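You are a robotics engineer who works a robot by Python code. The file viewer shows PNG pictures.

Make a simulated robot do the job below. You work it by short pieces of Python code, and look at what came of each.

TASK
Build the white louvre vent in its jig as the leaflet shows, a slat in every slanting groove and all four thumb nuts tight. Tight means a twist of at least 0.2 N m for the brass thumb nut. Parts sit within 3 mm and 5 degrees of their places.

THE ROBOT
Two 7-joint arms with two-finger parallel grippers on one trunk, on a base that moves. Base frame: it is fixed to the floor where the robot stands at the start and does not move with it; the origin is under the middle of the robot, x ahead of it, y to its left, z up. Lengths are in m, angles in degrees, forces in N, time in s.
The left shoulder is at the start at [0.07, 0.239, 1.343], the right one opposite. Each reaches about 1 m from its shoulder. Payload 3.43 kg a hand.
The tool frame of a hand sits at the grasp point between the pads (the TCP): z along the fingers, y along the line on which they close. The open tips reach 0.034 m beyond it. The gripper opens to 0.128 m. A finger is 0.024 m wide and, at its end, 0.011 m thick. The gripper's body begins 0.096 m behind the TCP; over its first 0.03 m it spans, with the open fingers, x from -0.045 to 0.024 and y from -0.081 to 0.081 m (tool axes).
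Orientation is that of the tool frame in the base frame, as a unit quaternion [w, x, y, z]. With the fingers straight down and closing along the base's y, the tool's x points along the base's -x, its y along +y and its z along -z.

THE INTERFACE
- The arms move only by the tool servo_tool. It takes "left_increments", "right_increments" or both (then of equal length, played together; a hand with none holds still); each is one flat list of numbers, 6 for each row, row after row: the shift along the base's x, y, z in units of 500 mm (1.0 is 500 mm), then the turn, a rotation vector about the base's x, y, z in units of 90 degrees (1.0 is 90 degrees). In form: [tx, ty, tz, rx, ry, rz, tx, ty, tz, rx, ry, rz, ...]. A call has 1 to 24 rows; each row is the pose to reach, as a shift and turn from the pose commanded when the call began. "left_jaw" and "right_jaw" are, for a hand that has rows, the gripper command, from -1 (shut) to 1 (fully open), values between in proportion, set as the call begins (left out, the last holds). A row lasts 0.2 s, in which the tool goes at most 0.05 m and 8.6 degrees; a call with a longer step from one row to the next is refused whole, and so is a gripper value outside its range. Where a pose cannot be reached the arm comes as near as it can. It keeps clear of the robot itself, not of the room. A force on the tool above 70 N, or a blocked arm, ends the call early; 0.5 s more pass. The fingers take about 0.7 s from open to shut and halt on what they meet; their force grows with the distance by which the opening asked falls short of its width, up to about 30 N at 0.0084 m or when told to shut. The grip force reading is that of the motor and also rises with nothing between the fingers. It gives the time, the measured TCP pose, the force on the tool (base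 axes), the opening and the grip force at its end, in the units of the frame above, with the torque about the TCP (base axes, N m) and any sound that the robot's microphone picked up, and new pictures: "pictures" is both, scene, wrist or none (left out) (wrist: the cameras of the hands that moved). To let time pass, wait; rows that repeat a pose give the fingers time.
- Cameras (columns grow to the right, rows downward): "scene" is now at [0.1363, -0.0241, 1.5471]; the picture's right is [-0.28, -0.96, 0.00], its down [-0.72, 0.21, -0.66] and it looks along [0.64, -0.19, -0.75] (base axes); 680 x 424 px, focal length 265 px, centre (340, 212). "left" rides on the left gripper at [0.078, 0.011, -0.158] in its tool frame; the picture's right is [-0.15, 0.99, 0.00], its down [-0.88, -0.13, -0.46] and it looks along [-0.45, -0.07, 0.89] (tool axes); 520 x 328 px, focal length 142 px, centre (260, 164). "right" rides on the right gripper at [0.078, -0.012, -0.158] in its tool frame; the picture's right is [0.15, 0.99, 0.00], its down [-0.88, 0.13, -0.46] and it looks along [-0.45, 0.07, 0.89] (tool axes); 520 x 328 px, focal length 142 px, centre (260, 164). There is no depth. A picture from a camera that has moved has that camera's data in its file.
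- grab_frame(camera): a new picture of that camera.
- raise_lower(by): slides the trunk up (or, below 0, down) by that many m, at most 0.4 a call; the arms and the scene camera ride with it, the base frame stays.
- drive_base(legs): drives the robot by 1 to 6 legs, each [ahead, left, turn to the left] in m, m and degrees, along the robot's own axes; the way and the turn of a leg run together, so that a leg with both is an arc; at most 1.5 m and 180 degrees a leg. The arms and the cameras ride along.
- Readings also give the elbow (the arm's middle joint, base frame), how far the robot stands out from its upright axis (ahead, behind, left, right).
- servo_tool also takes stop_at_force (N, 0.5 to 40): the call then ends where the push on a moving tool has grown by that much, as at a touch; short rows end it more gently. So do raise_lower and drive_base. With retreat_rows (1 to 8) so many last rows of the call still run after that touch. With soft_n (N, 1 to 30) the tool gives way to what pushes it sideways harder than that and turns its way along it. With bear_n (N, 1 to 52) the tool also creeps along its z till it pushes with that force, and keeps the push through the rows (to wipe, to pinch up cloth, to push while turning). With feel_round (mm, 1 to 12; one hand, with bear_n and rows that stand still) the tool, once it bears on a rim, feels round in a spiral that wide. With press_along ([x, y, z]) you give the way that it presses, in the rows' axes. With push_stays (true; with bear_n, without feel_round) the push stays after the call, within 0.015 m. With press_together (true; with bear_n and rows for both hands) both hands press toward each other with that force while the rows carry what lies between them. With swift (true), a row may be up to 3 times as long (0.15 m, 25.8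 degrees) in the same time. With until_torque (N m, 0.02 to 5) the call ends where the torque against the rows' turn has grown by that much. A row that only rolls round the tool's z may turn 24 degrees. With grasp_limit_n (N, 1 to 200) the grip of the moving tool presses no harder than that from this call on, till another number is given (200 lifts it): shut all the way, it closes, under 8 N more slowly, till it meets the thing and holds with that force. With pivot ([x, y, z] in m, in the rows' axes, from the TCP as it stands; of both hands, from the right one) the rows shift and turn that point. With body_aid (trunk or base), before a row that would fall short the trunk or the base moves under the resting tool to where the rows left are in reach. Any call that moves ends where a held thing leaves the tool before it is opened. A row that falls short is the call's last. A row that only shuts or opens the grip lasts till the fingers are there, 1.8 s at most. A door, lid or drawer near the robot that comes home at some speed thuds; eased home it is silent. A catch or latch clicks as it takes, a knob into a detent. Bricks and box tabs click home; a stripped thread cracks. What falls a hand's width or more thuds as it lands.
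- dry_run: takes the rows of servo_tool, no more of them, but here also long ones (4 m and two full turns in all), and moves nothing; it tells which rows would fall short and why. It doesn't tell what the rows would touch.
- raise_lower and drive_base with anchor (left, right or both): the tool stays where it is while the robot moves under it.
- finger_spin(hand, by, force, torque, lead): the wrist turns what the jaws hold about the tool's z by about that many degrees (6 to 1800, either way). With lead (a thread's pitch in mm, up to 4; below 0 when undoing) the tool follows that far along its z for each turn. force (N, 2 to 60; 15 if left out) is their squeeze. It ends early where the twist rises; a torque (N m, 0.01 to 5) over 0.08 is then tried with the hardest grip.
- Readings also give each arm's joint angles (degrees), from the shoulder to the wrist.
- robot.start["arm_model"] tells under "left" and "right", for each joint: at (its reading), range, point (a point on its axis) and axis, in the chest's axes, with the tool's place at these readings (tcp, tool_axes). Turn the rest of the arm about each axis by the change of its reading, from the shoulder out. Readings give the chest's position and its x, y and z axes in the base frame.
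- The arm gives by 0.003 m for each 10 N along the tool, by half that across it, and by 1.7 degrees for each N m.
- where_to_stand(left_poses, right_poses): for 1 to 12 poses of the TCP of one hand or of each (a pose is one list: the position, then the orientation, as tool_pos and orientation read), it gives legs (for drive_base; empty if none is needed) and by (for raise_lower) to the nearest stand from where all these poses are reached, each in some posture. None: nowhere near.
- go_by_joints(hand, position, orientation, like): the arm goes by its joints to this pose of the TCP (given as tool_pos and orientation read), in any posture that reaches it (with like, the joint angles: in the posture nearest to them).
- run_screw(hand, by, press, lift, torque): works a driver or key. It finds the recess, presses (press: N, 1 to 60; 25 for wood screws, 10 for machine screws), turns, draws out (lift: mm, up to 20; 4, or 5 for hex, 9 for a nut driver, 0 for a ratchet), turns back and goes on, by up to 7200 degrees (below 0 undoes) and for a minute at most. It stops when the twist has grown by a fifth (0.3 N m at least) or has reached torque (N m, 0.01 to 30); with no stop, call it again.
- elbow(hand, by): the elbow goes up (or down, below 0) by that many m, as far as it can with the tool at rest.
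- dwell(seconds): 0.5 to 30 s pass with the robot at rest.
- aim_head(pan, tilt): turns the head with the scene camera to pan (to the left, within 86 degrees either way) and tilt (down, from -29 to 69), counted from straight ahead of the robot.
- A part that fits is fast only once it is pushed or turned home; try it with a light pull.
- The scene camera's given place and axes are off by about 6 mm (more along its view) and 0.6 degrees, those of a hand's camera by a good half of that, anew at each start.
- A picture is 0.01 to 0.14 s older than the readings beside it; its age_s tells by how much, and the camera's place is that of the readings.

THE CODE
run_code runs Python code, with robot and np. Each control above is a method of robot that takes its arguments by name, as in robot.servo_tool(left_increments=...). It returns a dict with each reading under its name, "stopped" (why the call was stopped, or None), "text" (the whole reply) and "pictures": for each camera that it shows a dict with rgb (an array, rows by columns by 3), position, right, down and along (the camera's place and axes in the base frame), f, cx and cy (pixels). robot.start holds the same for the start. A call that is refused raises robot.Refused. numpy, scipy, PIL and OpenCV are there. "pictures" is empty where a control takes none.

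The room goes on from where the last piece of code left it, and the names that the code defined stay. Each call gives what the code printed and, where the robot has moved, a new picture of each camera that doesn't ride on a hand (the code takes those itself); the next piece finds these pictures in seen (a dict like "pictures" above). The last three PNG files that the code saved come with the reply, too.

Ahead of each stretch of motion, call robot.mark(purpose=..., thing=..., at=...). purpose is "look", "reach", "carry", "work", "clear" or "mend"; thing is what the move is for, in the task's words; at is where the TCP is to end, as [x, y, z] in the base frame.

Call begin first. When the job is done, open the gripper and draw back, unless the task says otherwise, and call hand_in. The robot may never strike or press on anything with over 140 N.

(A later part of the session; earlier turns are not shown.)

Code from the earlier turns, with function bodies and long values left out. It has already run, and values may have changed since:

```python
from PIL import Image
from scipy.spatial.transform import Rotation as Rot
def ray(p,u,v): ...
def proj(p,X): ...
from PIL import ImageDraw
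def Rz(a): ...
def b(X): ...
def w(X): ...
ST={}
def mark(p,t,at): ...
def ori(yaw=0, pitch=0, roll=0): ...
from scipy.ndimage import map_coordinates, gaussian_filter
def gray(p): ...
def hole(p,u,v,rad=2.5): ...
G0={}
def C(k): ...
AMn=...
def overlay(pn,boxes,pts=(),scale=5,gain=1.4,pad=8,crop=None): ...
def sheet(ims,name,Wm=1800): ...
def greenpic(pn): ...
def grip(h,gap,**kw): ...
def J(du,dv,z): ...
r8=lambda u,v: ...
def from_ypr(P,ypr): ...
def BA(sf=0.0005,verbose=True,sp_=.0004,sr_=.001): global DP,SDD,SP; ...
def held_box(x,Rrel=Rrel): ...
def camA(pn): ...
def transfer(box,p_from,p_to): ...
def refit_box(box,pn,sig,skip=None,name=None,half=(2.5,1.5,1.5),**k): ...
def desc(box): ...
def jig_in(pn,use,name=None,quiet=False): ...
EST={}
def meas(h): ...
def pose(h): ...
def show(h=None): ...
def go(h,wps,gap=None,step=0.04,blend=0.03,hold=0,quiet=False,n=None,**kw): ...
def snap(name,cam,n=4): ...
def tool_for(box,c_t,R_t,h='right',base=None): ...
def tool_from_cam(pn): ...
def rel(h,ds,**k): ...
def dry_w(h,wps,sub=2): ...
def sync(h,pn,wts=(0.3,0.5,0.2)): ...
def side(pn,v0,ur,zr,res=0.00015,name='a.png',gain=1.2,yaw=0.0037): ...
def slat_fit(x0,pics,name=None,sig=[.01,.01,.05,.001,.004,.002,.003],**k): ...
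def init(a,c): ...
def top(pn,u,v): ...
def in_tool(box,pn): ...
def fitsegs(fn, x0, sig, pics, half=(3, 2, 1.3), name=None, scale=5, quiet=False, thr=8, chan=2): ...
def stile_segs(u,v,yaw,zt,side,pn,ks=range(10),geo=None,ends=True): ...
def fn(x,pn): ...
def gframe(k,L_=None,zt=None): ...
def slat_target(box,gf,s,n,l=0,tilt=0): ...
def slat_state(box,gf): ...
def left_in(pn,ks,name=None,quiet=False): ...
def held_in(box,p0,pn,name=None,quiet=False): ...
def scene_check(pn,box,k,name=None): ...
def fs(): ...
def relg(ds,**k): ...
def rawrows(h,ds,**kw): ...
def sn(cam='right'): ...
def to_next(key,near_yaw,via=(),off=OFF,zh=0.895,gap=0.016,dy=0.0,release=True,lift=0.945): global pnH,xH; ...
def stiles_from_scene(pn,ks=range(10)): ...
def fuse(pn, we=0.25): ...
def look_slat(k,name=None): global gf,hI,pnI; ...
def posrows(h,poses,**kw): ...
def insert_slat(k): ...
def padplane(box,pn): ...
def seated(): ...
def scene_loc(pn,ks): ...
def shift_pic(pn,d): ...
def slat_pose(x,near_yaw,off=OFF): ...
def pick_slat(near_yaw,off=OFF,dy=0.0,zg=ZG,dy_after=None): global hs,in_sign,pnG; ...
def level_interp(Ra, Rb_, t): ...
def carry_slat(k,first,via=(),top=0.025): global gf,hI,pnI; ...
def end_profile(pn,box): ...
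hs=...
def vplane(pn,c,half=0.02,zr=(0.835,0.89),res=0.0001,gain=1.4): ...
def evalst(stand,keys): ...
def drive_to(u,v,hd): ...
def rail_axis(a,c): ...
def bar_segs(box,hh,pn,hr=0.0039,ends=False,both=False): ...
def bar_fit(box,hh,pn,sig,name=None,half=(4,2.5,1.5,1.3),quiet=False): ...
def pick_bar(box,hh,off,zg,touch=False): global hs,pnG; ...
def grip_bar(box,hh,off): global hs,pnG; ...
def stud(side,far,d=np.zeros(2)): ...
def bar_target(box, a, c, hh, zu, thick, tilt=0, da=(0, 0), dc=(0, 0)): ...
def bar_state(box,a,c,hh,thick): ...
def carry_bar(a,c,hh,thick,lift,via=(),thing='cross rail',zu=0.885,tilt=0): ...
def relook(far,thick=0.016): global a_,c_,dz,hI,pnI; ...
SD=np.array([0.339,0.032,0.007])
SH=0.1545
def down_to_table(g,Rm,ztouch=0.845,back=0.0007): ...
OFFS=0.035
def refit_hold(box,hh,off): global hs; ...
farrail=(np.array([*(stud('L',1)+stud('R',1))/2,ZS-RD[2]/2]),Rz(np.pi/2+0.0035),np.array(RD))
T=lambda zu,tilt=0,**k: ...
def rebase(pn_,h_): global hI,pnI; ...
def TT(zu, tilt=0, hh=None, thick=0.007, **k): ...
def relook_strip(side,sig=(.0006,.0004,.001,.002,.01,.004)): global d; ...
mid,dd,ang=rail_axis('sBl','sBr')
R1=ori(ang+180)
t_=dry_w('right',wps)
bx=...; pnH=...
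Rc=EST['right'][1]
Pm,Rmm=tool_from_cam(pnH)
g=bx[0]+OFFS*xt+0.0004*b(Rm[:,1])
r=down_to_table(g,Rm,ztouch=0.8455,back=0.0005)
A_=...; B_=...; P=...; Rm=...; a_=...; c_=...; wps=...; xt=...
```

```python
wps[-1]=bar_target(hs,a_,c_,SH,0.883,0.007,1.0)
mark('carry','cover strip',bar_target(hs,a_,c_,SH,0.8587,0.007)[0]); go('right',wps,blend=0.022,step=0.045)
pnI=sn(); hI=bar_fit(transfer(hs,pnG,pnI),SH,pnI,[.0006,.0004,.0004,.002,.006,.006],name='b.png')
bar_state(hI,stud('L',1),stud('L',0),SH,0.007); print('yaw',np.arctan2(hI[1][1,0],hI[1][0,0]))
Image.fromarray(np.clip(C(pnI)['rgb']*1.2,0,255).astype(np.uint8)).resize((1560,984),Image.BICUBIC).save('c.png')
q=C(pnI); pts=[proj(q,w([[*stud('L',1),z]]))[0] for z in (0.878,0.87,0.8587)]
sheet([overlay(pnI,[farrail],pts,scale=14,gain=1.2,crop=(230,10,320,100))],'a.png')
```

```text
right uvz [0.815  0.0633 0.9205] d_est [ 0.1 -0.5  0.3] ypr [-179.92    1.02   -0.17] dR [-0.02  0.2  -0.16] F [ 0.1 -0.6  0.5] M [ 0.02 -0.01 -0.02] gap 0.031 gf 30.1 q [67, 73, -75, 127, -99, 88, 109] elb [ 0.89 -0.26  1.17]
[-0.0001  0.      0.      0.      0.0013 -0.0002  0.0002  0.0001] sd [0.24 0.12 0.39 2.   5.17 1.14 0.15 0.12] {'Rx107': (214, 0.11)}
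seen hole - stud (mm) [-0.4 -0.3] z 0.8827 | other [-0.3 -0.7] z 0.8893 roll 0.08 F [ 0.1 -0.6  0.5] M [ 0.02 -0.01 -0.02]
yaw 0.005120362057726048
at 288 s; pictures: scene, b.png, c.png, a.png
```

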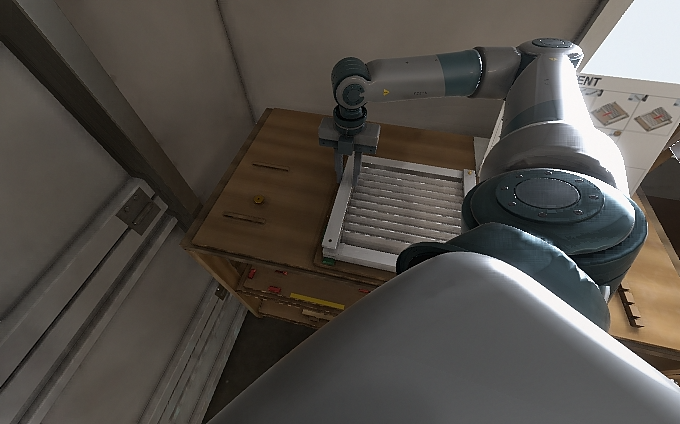

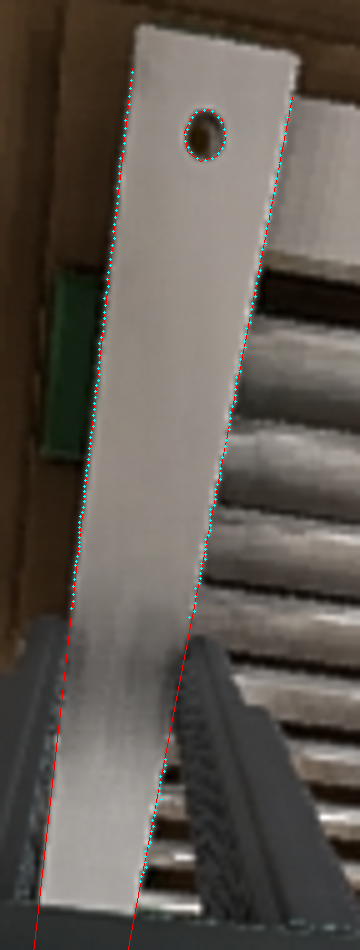

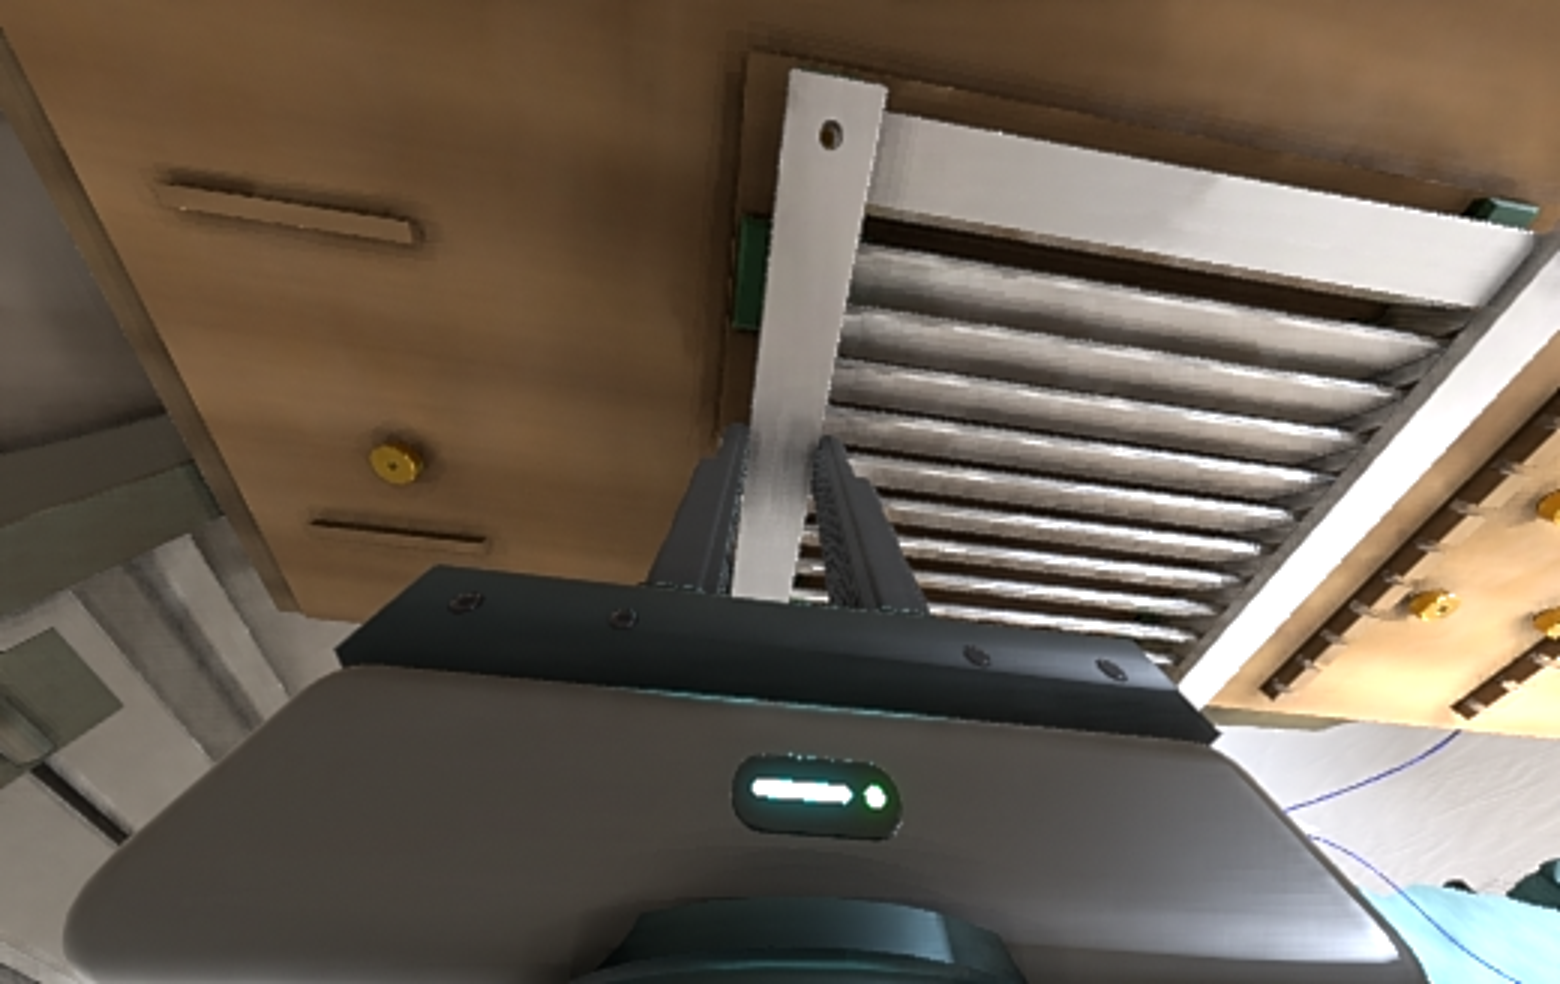

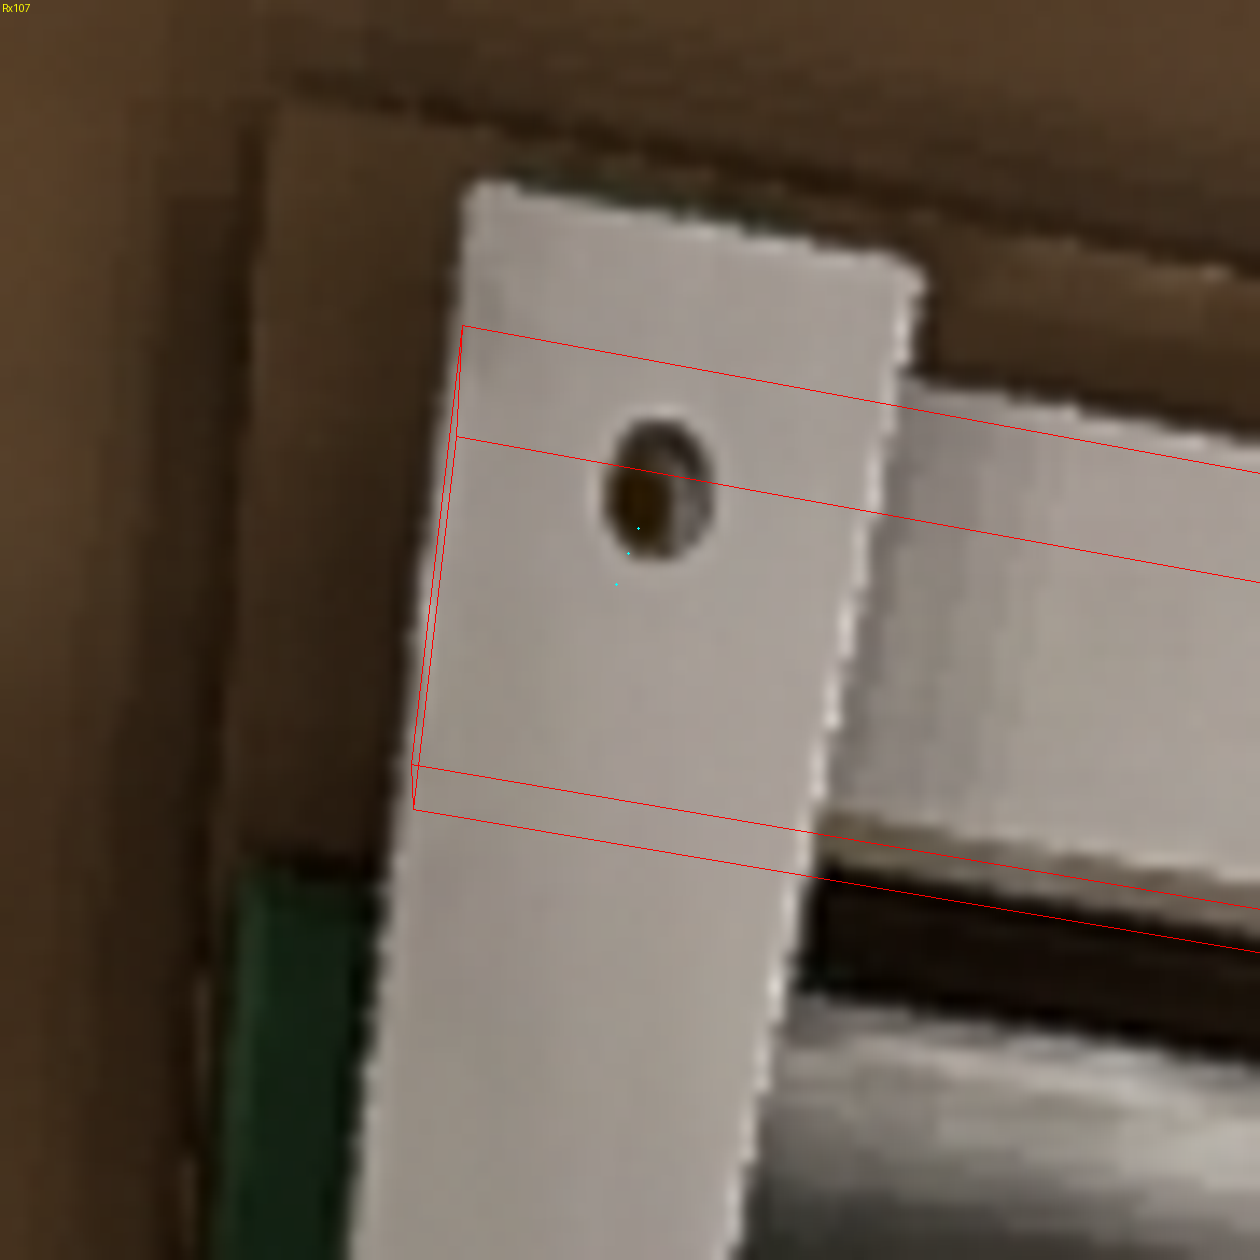

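```python
def half_base(pn_,f=0.5):
    Rc=EST['right'][1]; Pm,Rmm=tool_from_cam(pn_); EST['right']=(Pm,Rot.from_rotvec(f*Rot.from_matrix(Rmm@Rc.T).as_rotvec()).as_matrix()@Rc)
half_base(pnI); d=np.array([0.0013,0.0006]); a_,c_=stud('L',1,d),stud('L',0,d)+[0,0.0002]; dz=0
ps=[TT(0.880,1.1),TT(0.877,1.1),TT(0.875,1.2),TT(0.873,1.2)]
print(np.round(b(pose('right')[0]),4),[np.round(p[0],4) for p in ps])
r=posrows('right',ps,stop_at_force=2.5)
pn=sn(); hJ=bar_fit(transfer(hI,pnI,pn),SH,pn,[.0006,.0004,.0006,.002,.006,.004],name='b.png'); bar_state(hJ,a_,c_,SH,0.007); print('yaw',np.arctan2(hJ[1][1,0],hJ[1][0,0]))
q=C(pn); pts=[proj(q,w([[*a_,z]]))[0] for z in (0.878,)]
sheet([overlay(pn,[farrail],pts,scale=14,gain=1.2,crop=(230,10,320,100))],'a.png')
```

```text
[0.8146 0.0634 0.9206] [array([0.8162, 0.0646, 0.9176]), array([0.8162, 0.0646, 0.9146]), array([0.8162, 0.0646, 0.9128]), array([0.8162, 0.0646, 0.9108])]
right uvz [0.8171 0.0645 0.9092] d_est [ 0.9 -0.  -1.6] ypr [-179.92    1.02   -0.17] dR [0.07 0.03 0.11] F [ 0.4  0.  -1. ] M [-0.01 -0.03 -0.03] gap 0.031 gf 29.9 q [66, 72, -76, 126, -100, 87, 108] elb [ 0.89 -0.26  1.17]
[-0.      0.      0.      0.      0.0006  0.      0.0002  0.0001] sd [0.25 0.12 0.57 2.   5.16 1.1  0.16 0.11] {'Rx108': (215, 0.11)}
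seen hole - stud (mm) [-0.3  0.6] z 0.8734 | other [-0.2  0.2] z 0.8804 roll -0.07 F [ 0.4  0.  -1. ] M [-0.01 -0.03 -0.03]
yaw 0.0045900960755026
at 289 s; pictures: scene, b.png, a.png
```

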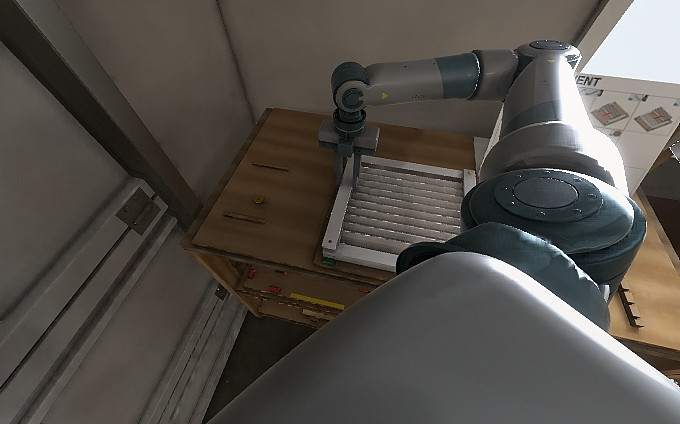

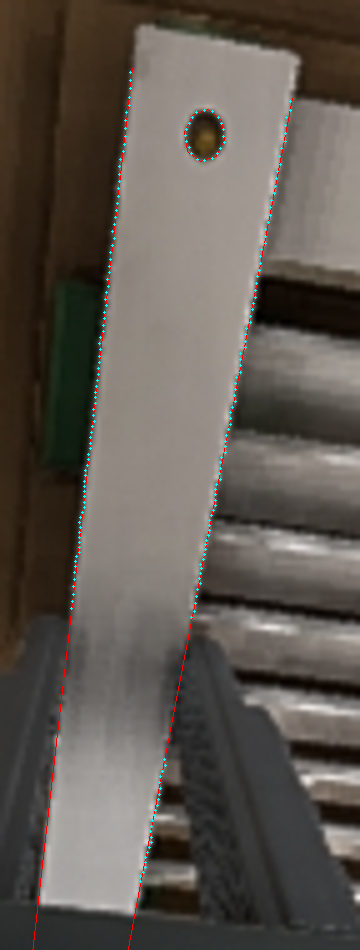

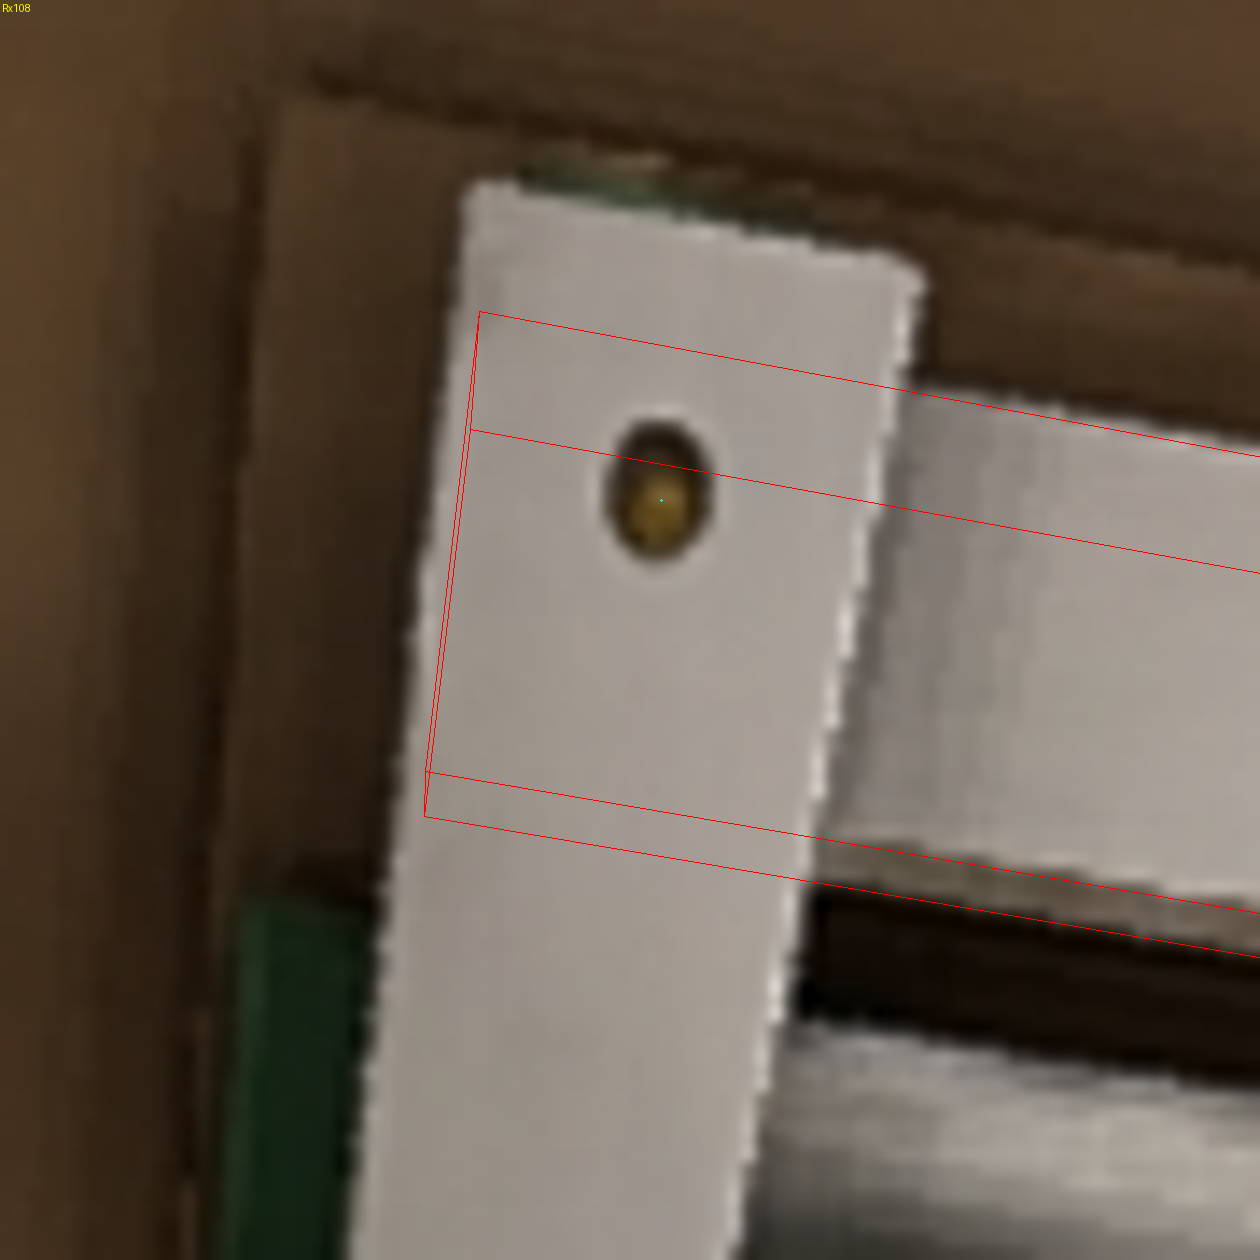

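```python
k=dict(da=(-0.0004,0),dc=(-0.0004,0))
r=posrows('right',[TT(0.872,1.0,**k),TT(0.871,0.8,**k),TT(0.870,0.6,**k),TT(0.869,0.3,**k),TT(0.868,0.1,**k)],stop_at_force=2)
pn=sn(); hJ=bar_fit(transfer(hI,pnI,pn),SH,pn,[.0006,.0004,.0006,.002,.02,.004],name='b.png'); bar_state(hJ,a_,c_,SH,0.007); print('yaw',np.arctan2(hJ[1][1,0],hJ[1][0,0]))
```

```text
right uvz [0.8155 0.0637 0.9026] d_est [ 0.4 -0.8 -0.9] ypr [-179.92    0.24    0.1 ] dR [0.34 0.34 0.11] F [-0.5 -0.2  0. ] M [ 0.03 -0.02 -0.03] gap 0.031 gf 29.9 q [65, 72, -76, 127, -102, 86, 109] elb [ 0.9  -0.27  1.17]
[ 0.0001 -0.      0.0001  0.     -0.0003  0.0001  0.0002  0.0002] sd [0.33 0.13 0.58 2.   9.02 1.3  0.2  0.12] {'Rx109': (215, 0.1)}
seen hole - stud (mm) [-0.2 -0.5] z 0.8675 | other [-0.2 -1.2] z 0.87 roll 0.1 F [-0.5 -0.2  0. ] M [ 0.03 -0.02 -0.03]
yaw 0.005415118850863904
at 290 s; pictures: scene, b.png
```

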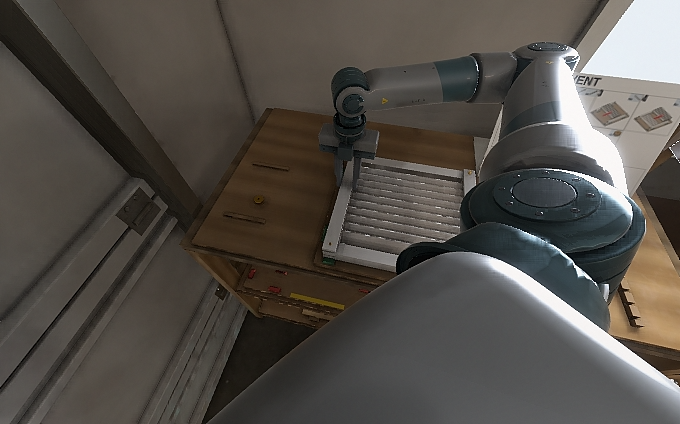

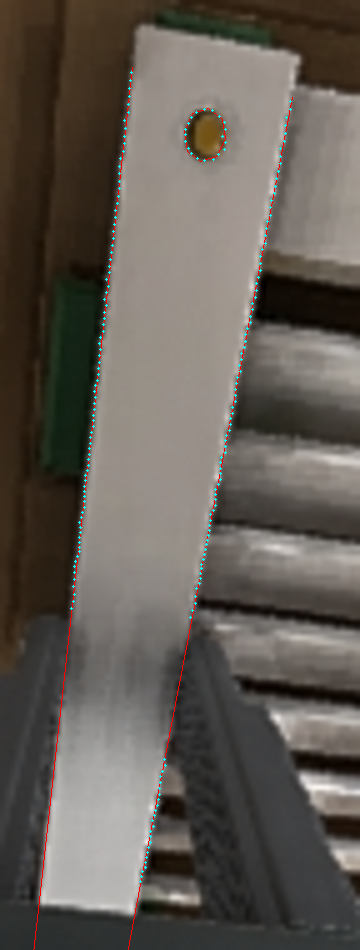

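```python
r=posrows('right',[TT(z,-0.1,**k) for z in (0.865,0.862,0.860,0.858,0.8565,0.855,0.854)],stop_at_force=6)
pn=sn(); hJ=bar_fit(transfer(hI,pnI,pn),SH,pn,[.0006,.0004,.0006,.002,.02,.004],quiet=True); bar_state(hJ,a_,c_,SH,0.007)
Image.fromarray(np.clip(C(pn)['rgb']*1.2,0,255).astype(np.uint8)).resize((1560,984),Image.BICUBIC).save('c.png')
ims=[]
for p_ in ['Rx105','Rx106',pnI,pn]:
    q=C(p_); e=proj(q,w(G0['nL'][None]))[0].astype(int); ims.append(Image.fromarray(np.clip(q['rgb'][e[1]-18:e[1]+18,e[0]-18:e[0]+18]*1.4,0,255).astype(np.uint8)).resize((432,432),Image.BICUBIC))
for p_ in ['Rx99','Rx104']:
  for nm in ('n2','n1'):
    q=C(p_); e=proj(q,w(G0[nm][None]))[0].astype(int); ims.append(Image.fromarray(np.clip(q['rgb'][e[1]-18:e[1]+18,e[0]-18:e[0]+18]*1.0,0,255).astype(np.uint8)).resize((432,432),Image.BICUBIC))
sheet(ims,'a.png')
```

```text
right uvz [0.8143 0.064  0.8952] d_est [-0.7 -0.6  6.1] ypr [-179.92   -0.13   -0.34] dR [-0.09  0.17  0.11] F [-0.7 -1.3  1. ] M [-0.06 -0.05 -0.01] gap 0.031 gf 29.8 q [64, 72, -76, 127, -103, 86, 109] elb [ 0.89 -0.26  1.16]
["stopped in row 6 (right hand): the force on the tool changed by as much as was asked; the commanded pose now lies on the row's line, as far along as the tool got"]
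seen hole - stud (mm) [-1.1 -0.9] z 0.8583 | other [-1.1 -1.6] z 0.8598 roll -0.2 F [-0.7 -1.3  1. ] M [-0.06 -0.05 -0.01]
at 292 s; pictures: scene, c.png, a.png
```

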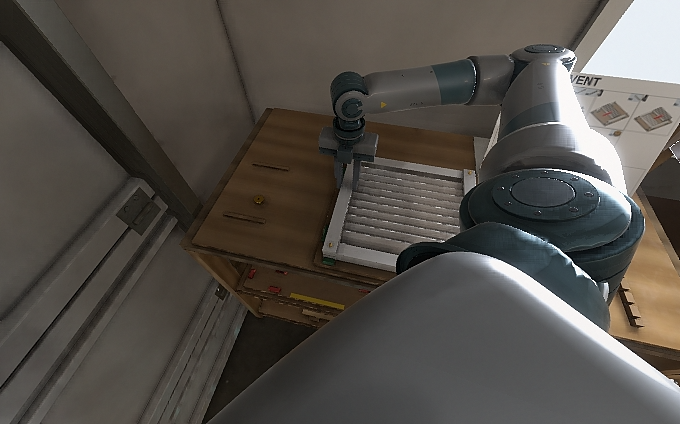

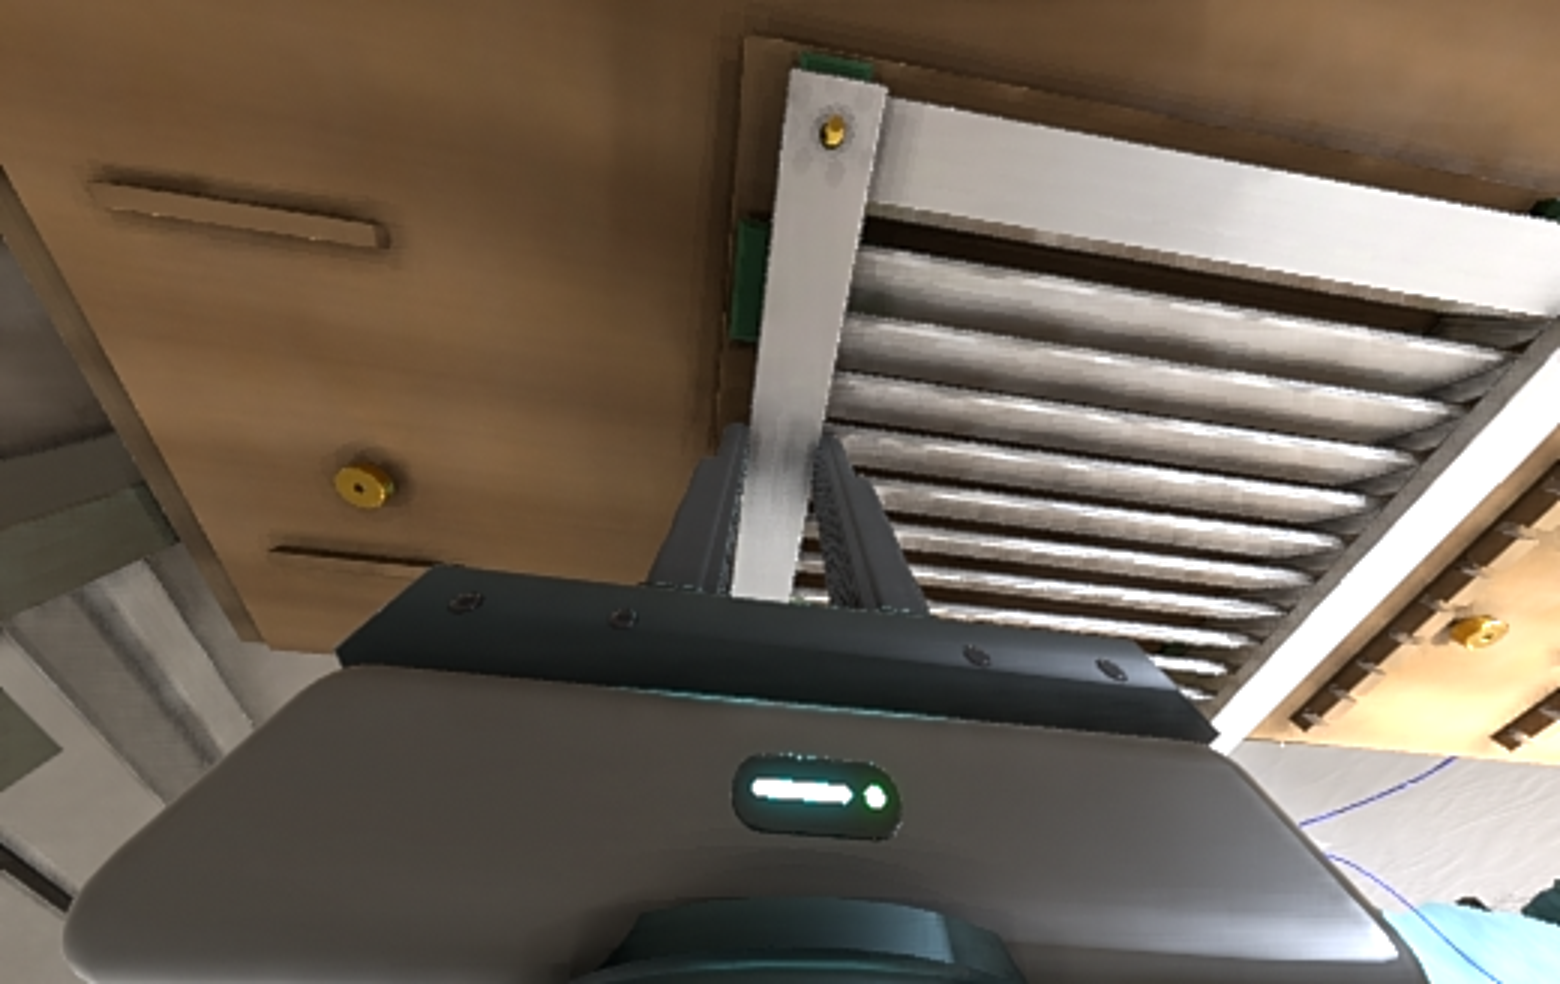

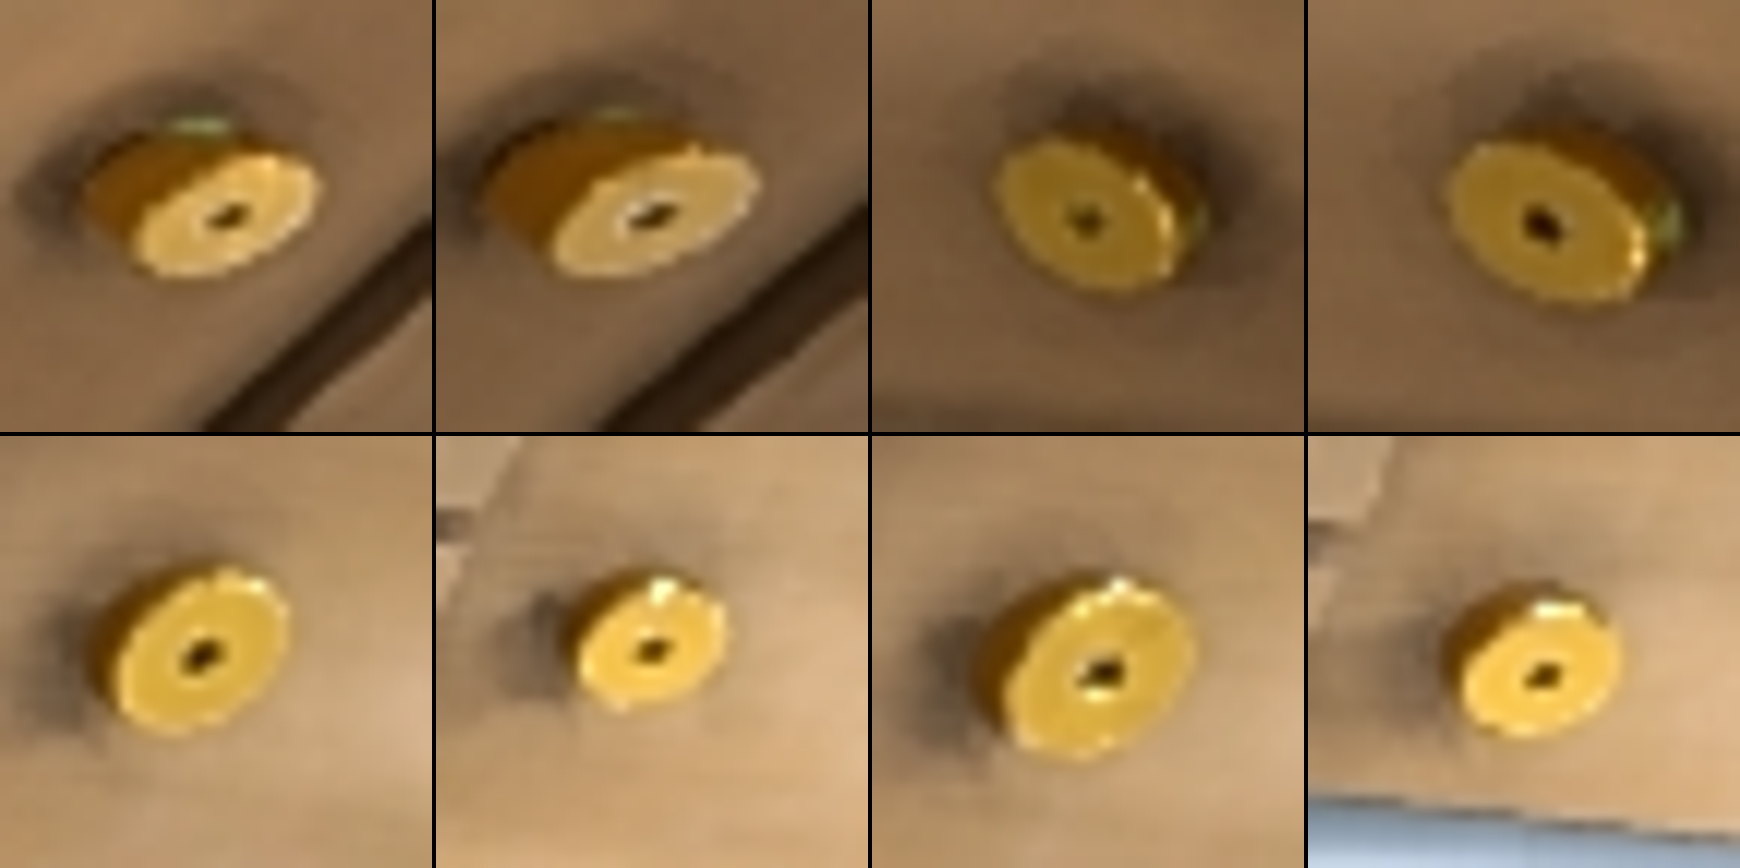

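```python
print(np.round(np.degrees(AMn['right']['lim'])))
def circ_segs(c,r,Rb=np.eye(3),inward=True,n=16):
    an=np.linspace(0,2*np.pi,n+1); V=np.outer(np.cos(an),Rb[:,0])+np.outer(np.sin(an),Rb[:,1]); rr=r/np.cos(np.pi/n)**(2/3)
    M=V[:-1]+V[1:]; M/=np.linalg.norm(M,axis=1)[:,None]
    return c+V[:-1]*rr,c+V[1:]*rr,(-M if inward else M)
def nut_fit(c0,pics,sig=(.003,.003,.002,.001),r0=0.013,name=None,quiet=False,chan=1):
    fn=lambda x,p_:circ_segs(x[:3],x[3],n=12)
    return fitsegs(fn,[*c0,r0],sig,pics,half=(2.5,1.5,1.3),name=name,scale=10,quiet=quiet,thr=6,chan=chan)
x=nut_fit(G0['nL'],['Rx105','Rx106','Rx107','Rx108','Rx109',pn],name='a.png')
for nm in ('n1','n2','n3'): x=nut_fit(G0[nm],['Rx99','Rx100','Rx101','Rx102','Rx103','Rx104'],sig=(.003,.003,.0002,.001),name='b.png' if nm=='n2' else None)
```

```text
[[ -66.  170.]
 [ -23.  147.]
 [-147.  147.]
 [   2.  144.]
 [-164.  164.]
 [-115.  115.]
 [-172.  172.]]
[0.7436 0.3063 0.8225 0.0132] sd [0.28 0.26 0.22 0.12] {'Rx105': (30, 0.29), 'Rx106': (32, 0.14), 'Rx107': (30, 0.38), 'Rx108': (30, 0.38), 'Rx109': (31, 0.21), 'Rx110': (27, 0.5)}
[ 0.7309 -0.4699  0.8221  0.0131] sd [0.24 0.28 0.2  0.15] {'Rx99': (22, 0.6), 'Rx100': (25, 0.35), 'Rx101': (25, 0.5), 'Rx102': (24, 0.15), 'Rx103': (25, 0.16), 'Rx104': (15, 0.32)}
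[ 0.8252 -0.4839  0.822   0.0132] sd [0.17 0.25 0.2  0.12] {'Rx99': (29, 0.46), 'Rx100': (29, 0.3), 'Rx101': (31, 0.75), 'Rx102': (31, 0.24), 'Rx103': (32, 0.26), 'Rx104': (15, 0.82)}
[ 0.7293 -0.5863  0.8222  0.0132] sd [0.27 0.37 0.2  0.17] {'Rx99': (19, 0.56), 'Rx100': (26, 0.36), 'Rx101': (26, 0.84), 'Rx102': (25, 0.43), 'Rx103': (26, 0.2), 'Rx104': (12, 0.59)}
at 292 s; pictures: a.png, b.png
```

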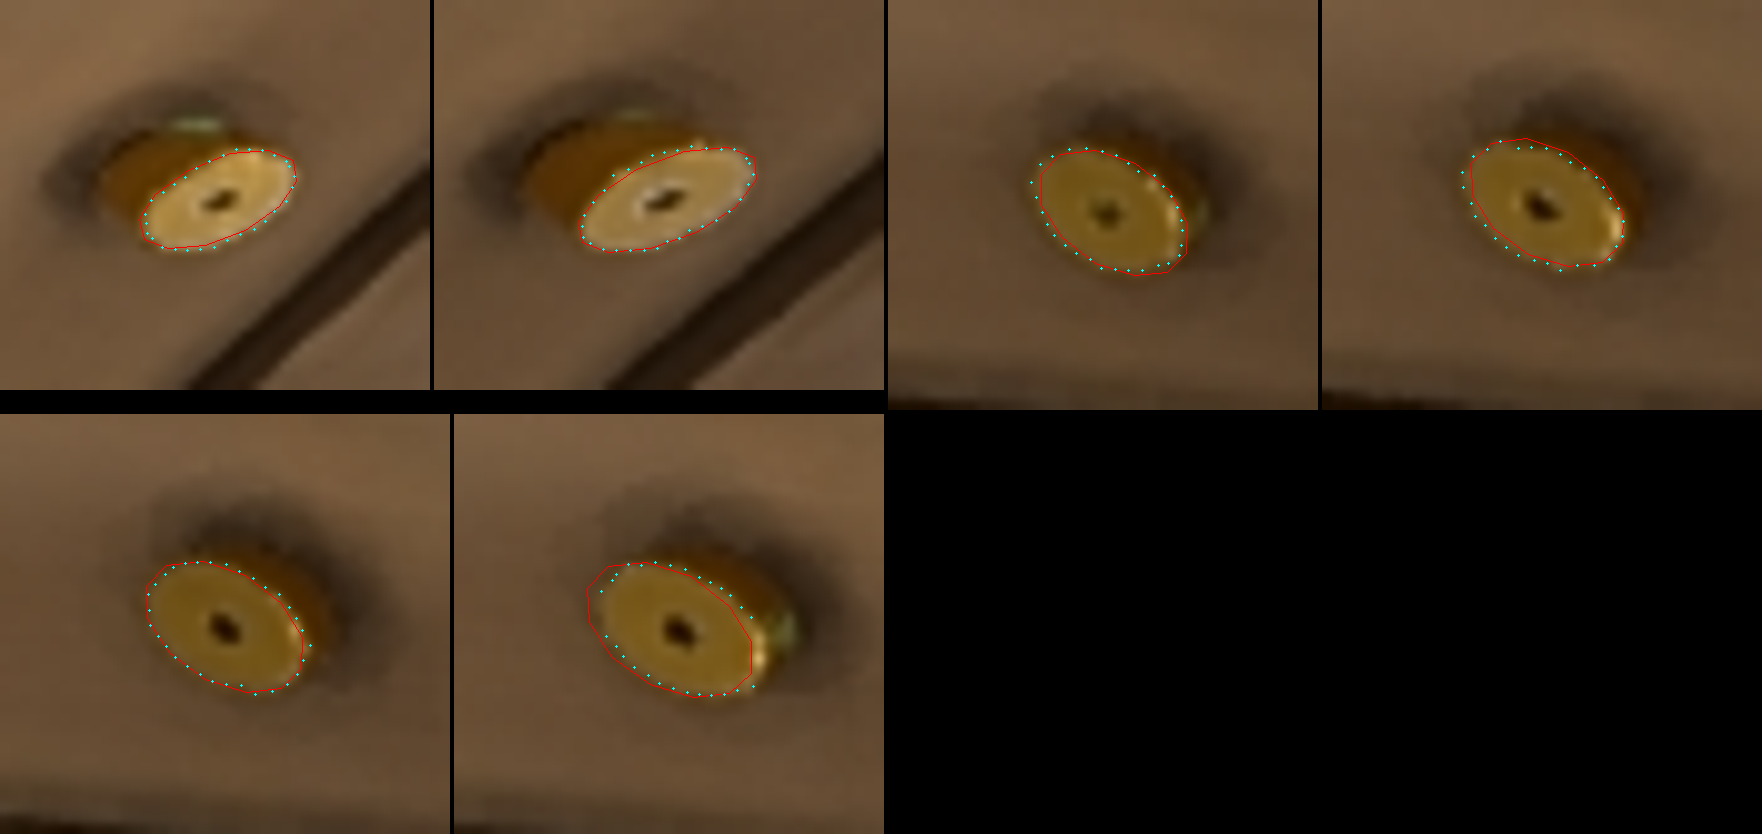

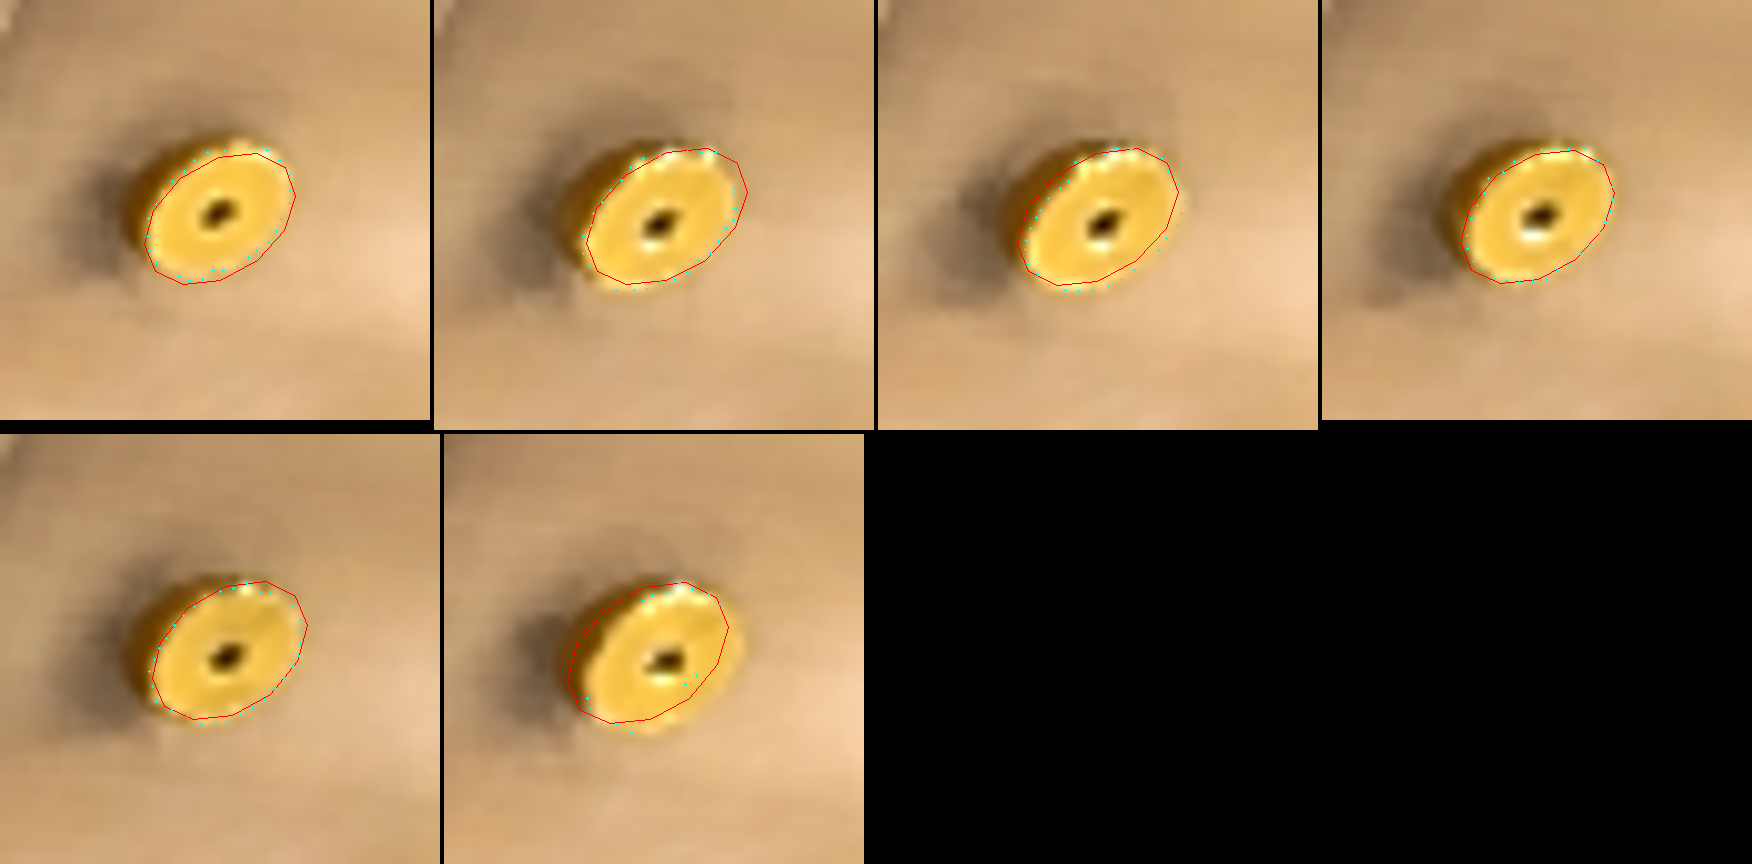

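```python
NZ=0.8223; NH=0.011
def nut_hole(pn_,c0):
    q=C(pn_); e=proj(q,w(np.array(c0)[None]))[0]; g_=gray(q); x0,y0=int(e[0]),int(e[1]); sub=gaussian_filter(g_[y0-3:y0+4,x0-3:x0+4].astype(float),0.7); j,i=np.unravel_index(sub.argmin(),sub.shape)
    u_,v_=hole(q,x0-3+i+0.5,y0-3+j+0.5,rad=2.8); o,dv=ray(q,u_,v_); o=b(o); dv=b(dv); return o+dv*(c0[2]-o[2])/dv[2]
def zoom(pn_,X,half=30,sc=12,gain=1.4,pts=()):
    q=C(pn_); e=proj(q,w(np.array(X)[None]))[0].astype(int); im=Image.fromarray(np.clip(q['rgb'][max(0,e[1]-half):e[1]+half,max(0,e[0]-half):e[0]+half]*gain,0,255).astype(np.uint8)); im=im.resize((im.width*sc,im.height*sc),Image.BICUBIC); d_=ImageDraw.Draw(im)
    for p_ in pts:
        k_=(proj(q,w(np.array(p_)[None]))[0]-np.maximum(e-half,0))*sc; d_.ellipse([k_[0]-2,k_[1]-2,k_[0]+2,k_[1]+2],fill=(0,255,255))
    return im
mark('clear','cover strip',[0.815,0.064,0.92]); grip('right',0.042)
g=np.array([0.7436,0.3063]); P,Rm=pose('right'); P=b(P); R1=ori(-135); A_=np.array([P[0],P[1],0.922]); B_=np.array([g[0],g[1],0.915])
wps=[(A_+(B_-A_)*t,level_interp(Rm,R1,min(1,t*1.05))) for t in (0,0.5,0.95)]+[([g[0],g[1],0.864],R1)]
t_=dry_w('right',wps); print(t_)
if 'every row' in t_:
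    mark('reach','thumb nut',[g[0],g[1],0.848]); go('right',wps,step=0.04,blend=0.018)
    pnH=sn(); x=nut_fit([*g,NZ],[pnH],sig=(.003,.003,.0001,.001),name='a.png'); hN=nut_hole(pnH,x[:3]); print(hN, b(tool_from_cam(pnH)[0]))
    sheet([zoom(pnH,x[:3],pts=[x[:3],hN])],'b.png')
```

```text
every row is in reach
right uvz [0.7446 0.3073 0.8648] d_est [1.  1.  0.8] ypr [-135.07    0.25    0.26] dR [ 0.26  0.25 -0.07] F [0.6 0.4 0. ] M [0.04 0.03 0.  ] gap 0.0418 gf 0.0 q [70, 37, -80, 100, -106, 90, 72] elb [ 0.87 -0.01  1.11]
[0.7438 0.3071 0.8223 0.0132] sd [0.2  0.21 0.1  0.14] {'Rx111': (37, 0.12)}
[0.7437 0.3073 0.8223] [0.7447 0.3082 0.8646]
at 295 s; pictures: scene, a.png, b.png
```

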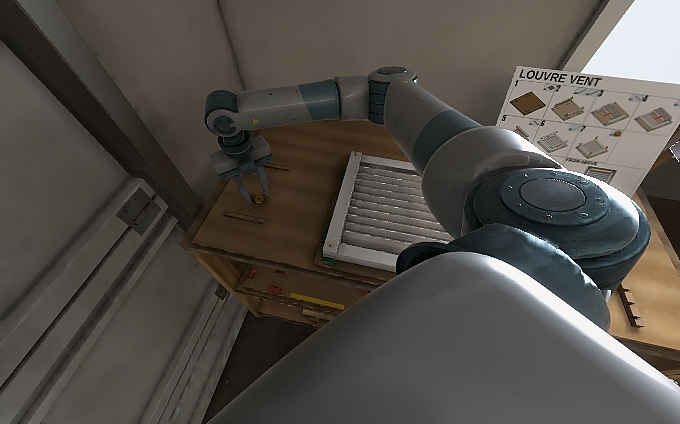

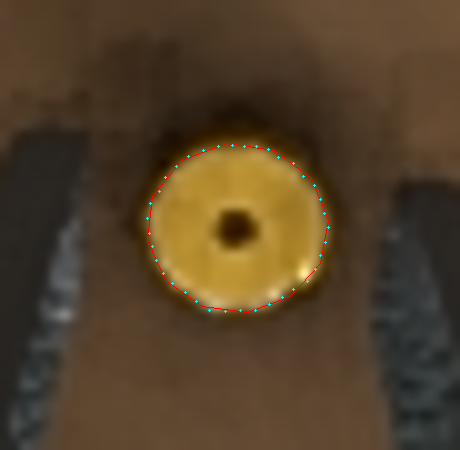

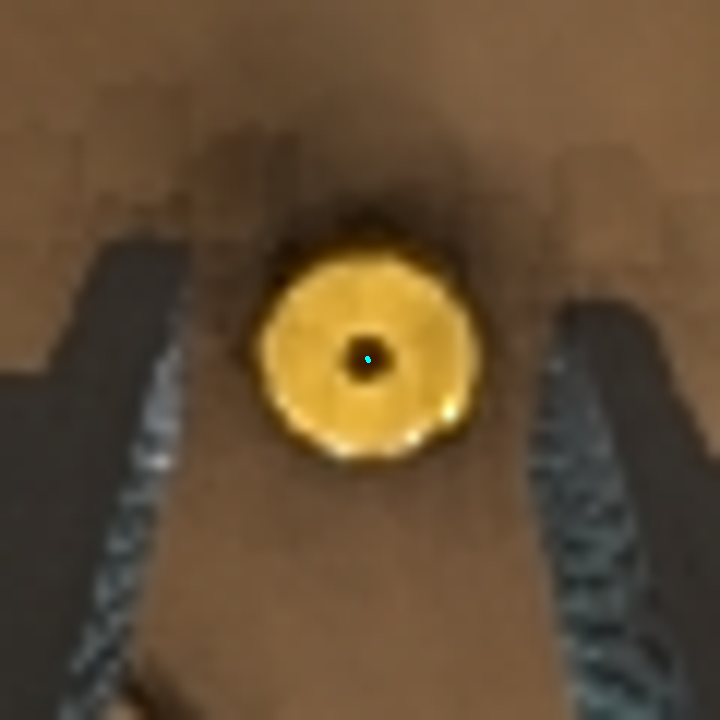

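```python
def nut_in_tool(pn_,zt):
    # hole centre on the nut's top face, in the tool frame; zt: the top's height along the tool's z
    Pt,Rt=tool_from_cam(pn_); c0=b(Pt+Rt@np.array([0,0,zt])); h_=nut_hole(pn_,c0); x_=nut_fit(h_,[pn_],sig=(.002,.002,.0001,.001),quiet=True)
    return Rt.T@(w(h_)-Pt),Rt.T@(w(x_[:3])-Pt),x_[3]
def pick_nut(c,Rm,zg=0.8478):
    half_base(pnH); g=np.array([c[0],c[1],zg])+0.0004*b(Rm[:,1]); P=b(pose('right')[0])
    r_=go('right',[([g[0],g[1],P[2]-0.005],Rm),(g,None)],step=0.005,blend=0.002,quiet=True,stop_at_force=2.5); show('right'); 
    pn_=sn(); print('before grip',*nut_in_tool(pn_,zg-NZ),b(tool_from_cam(pn_)[0])); return r_
r=pick_nut((hN+x[:3])/2,R1)
```

```text
right uvz [0.7442 0.3053 0.8472] d_est [ 0.2 -1.6 -0.6] ypr [-134.96   -0.1     0.05] dR [ 0.05 -0.1   0.04] F [ 0.4  0.2 -0.1] M [-0.02 -0.02  0.02] gap 0.0418 gf 0.1 q [69, 37, -81, 100, -108, 89, 72] elb [ 0.86 -0.01  1.1 ]
before grip [ 0.0003 -0.0006  0.0255] [ 0.0003 -0.0005  0.0255] 0.013073049194641589 [0.7441 0.3049 0.8476]
at 297 s; pictures: scene
```

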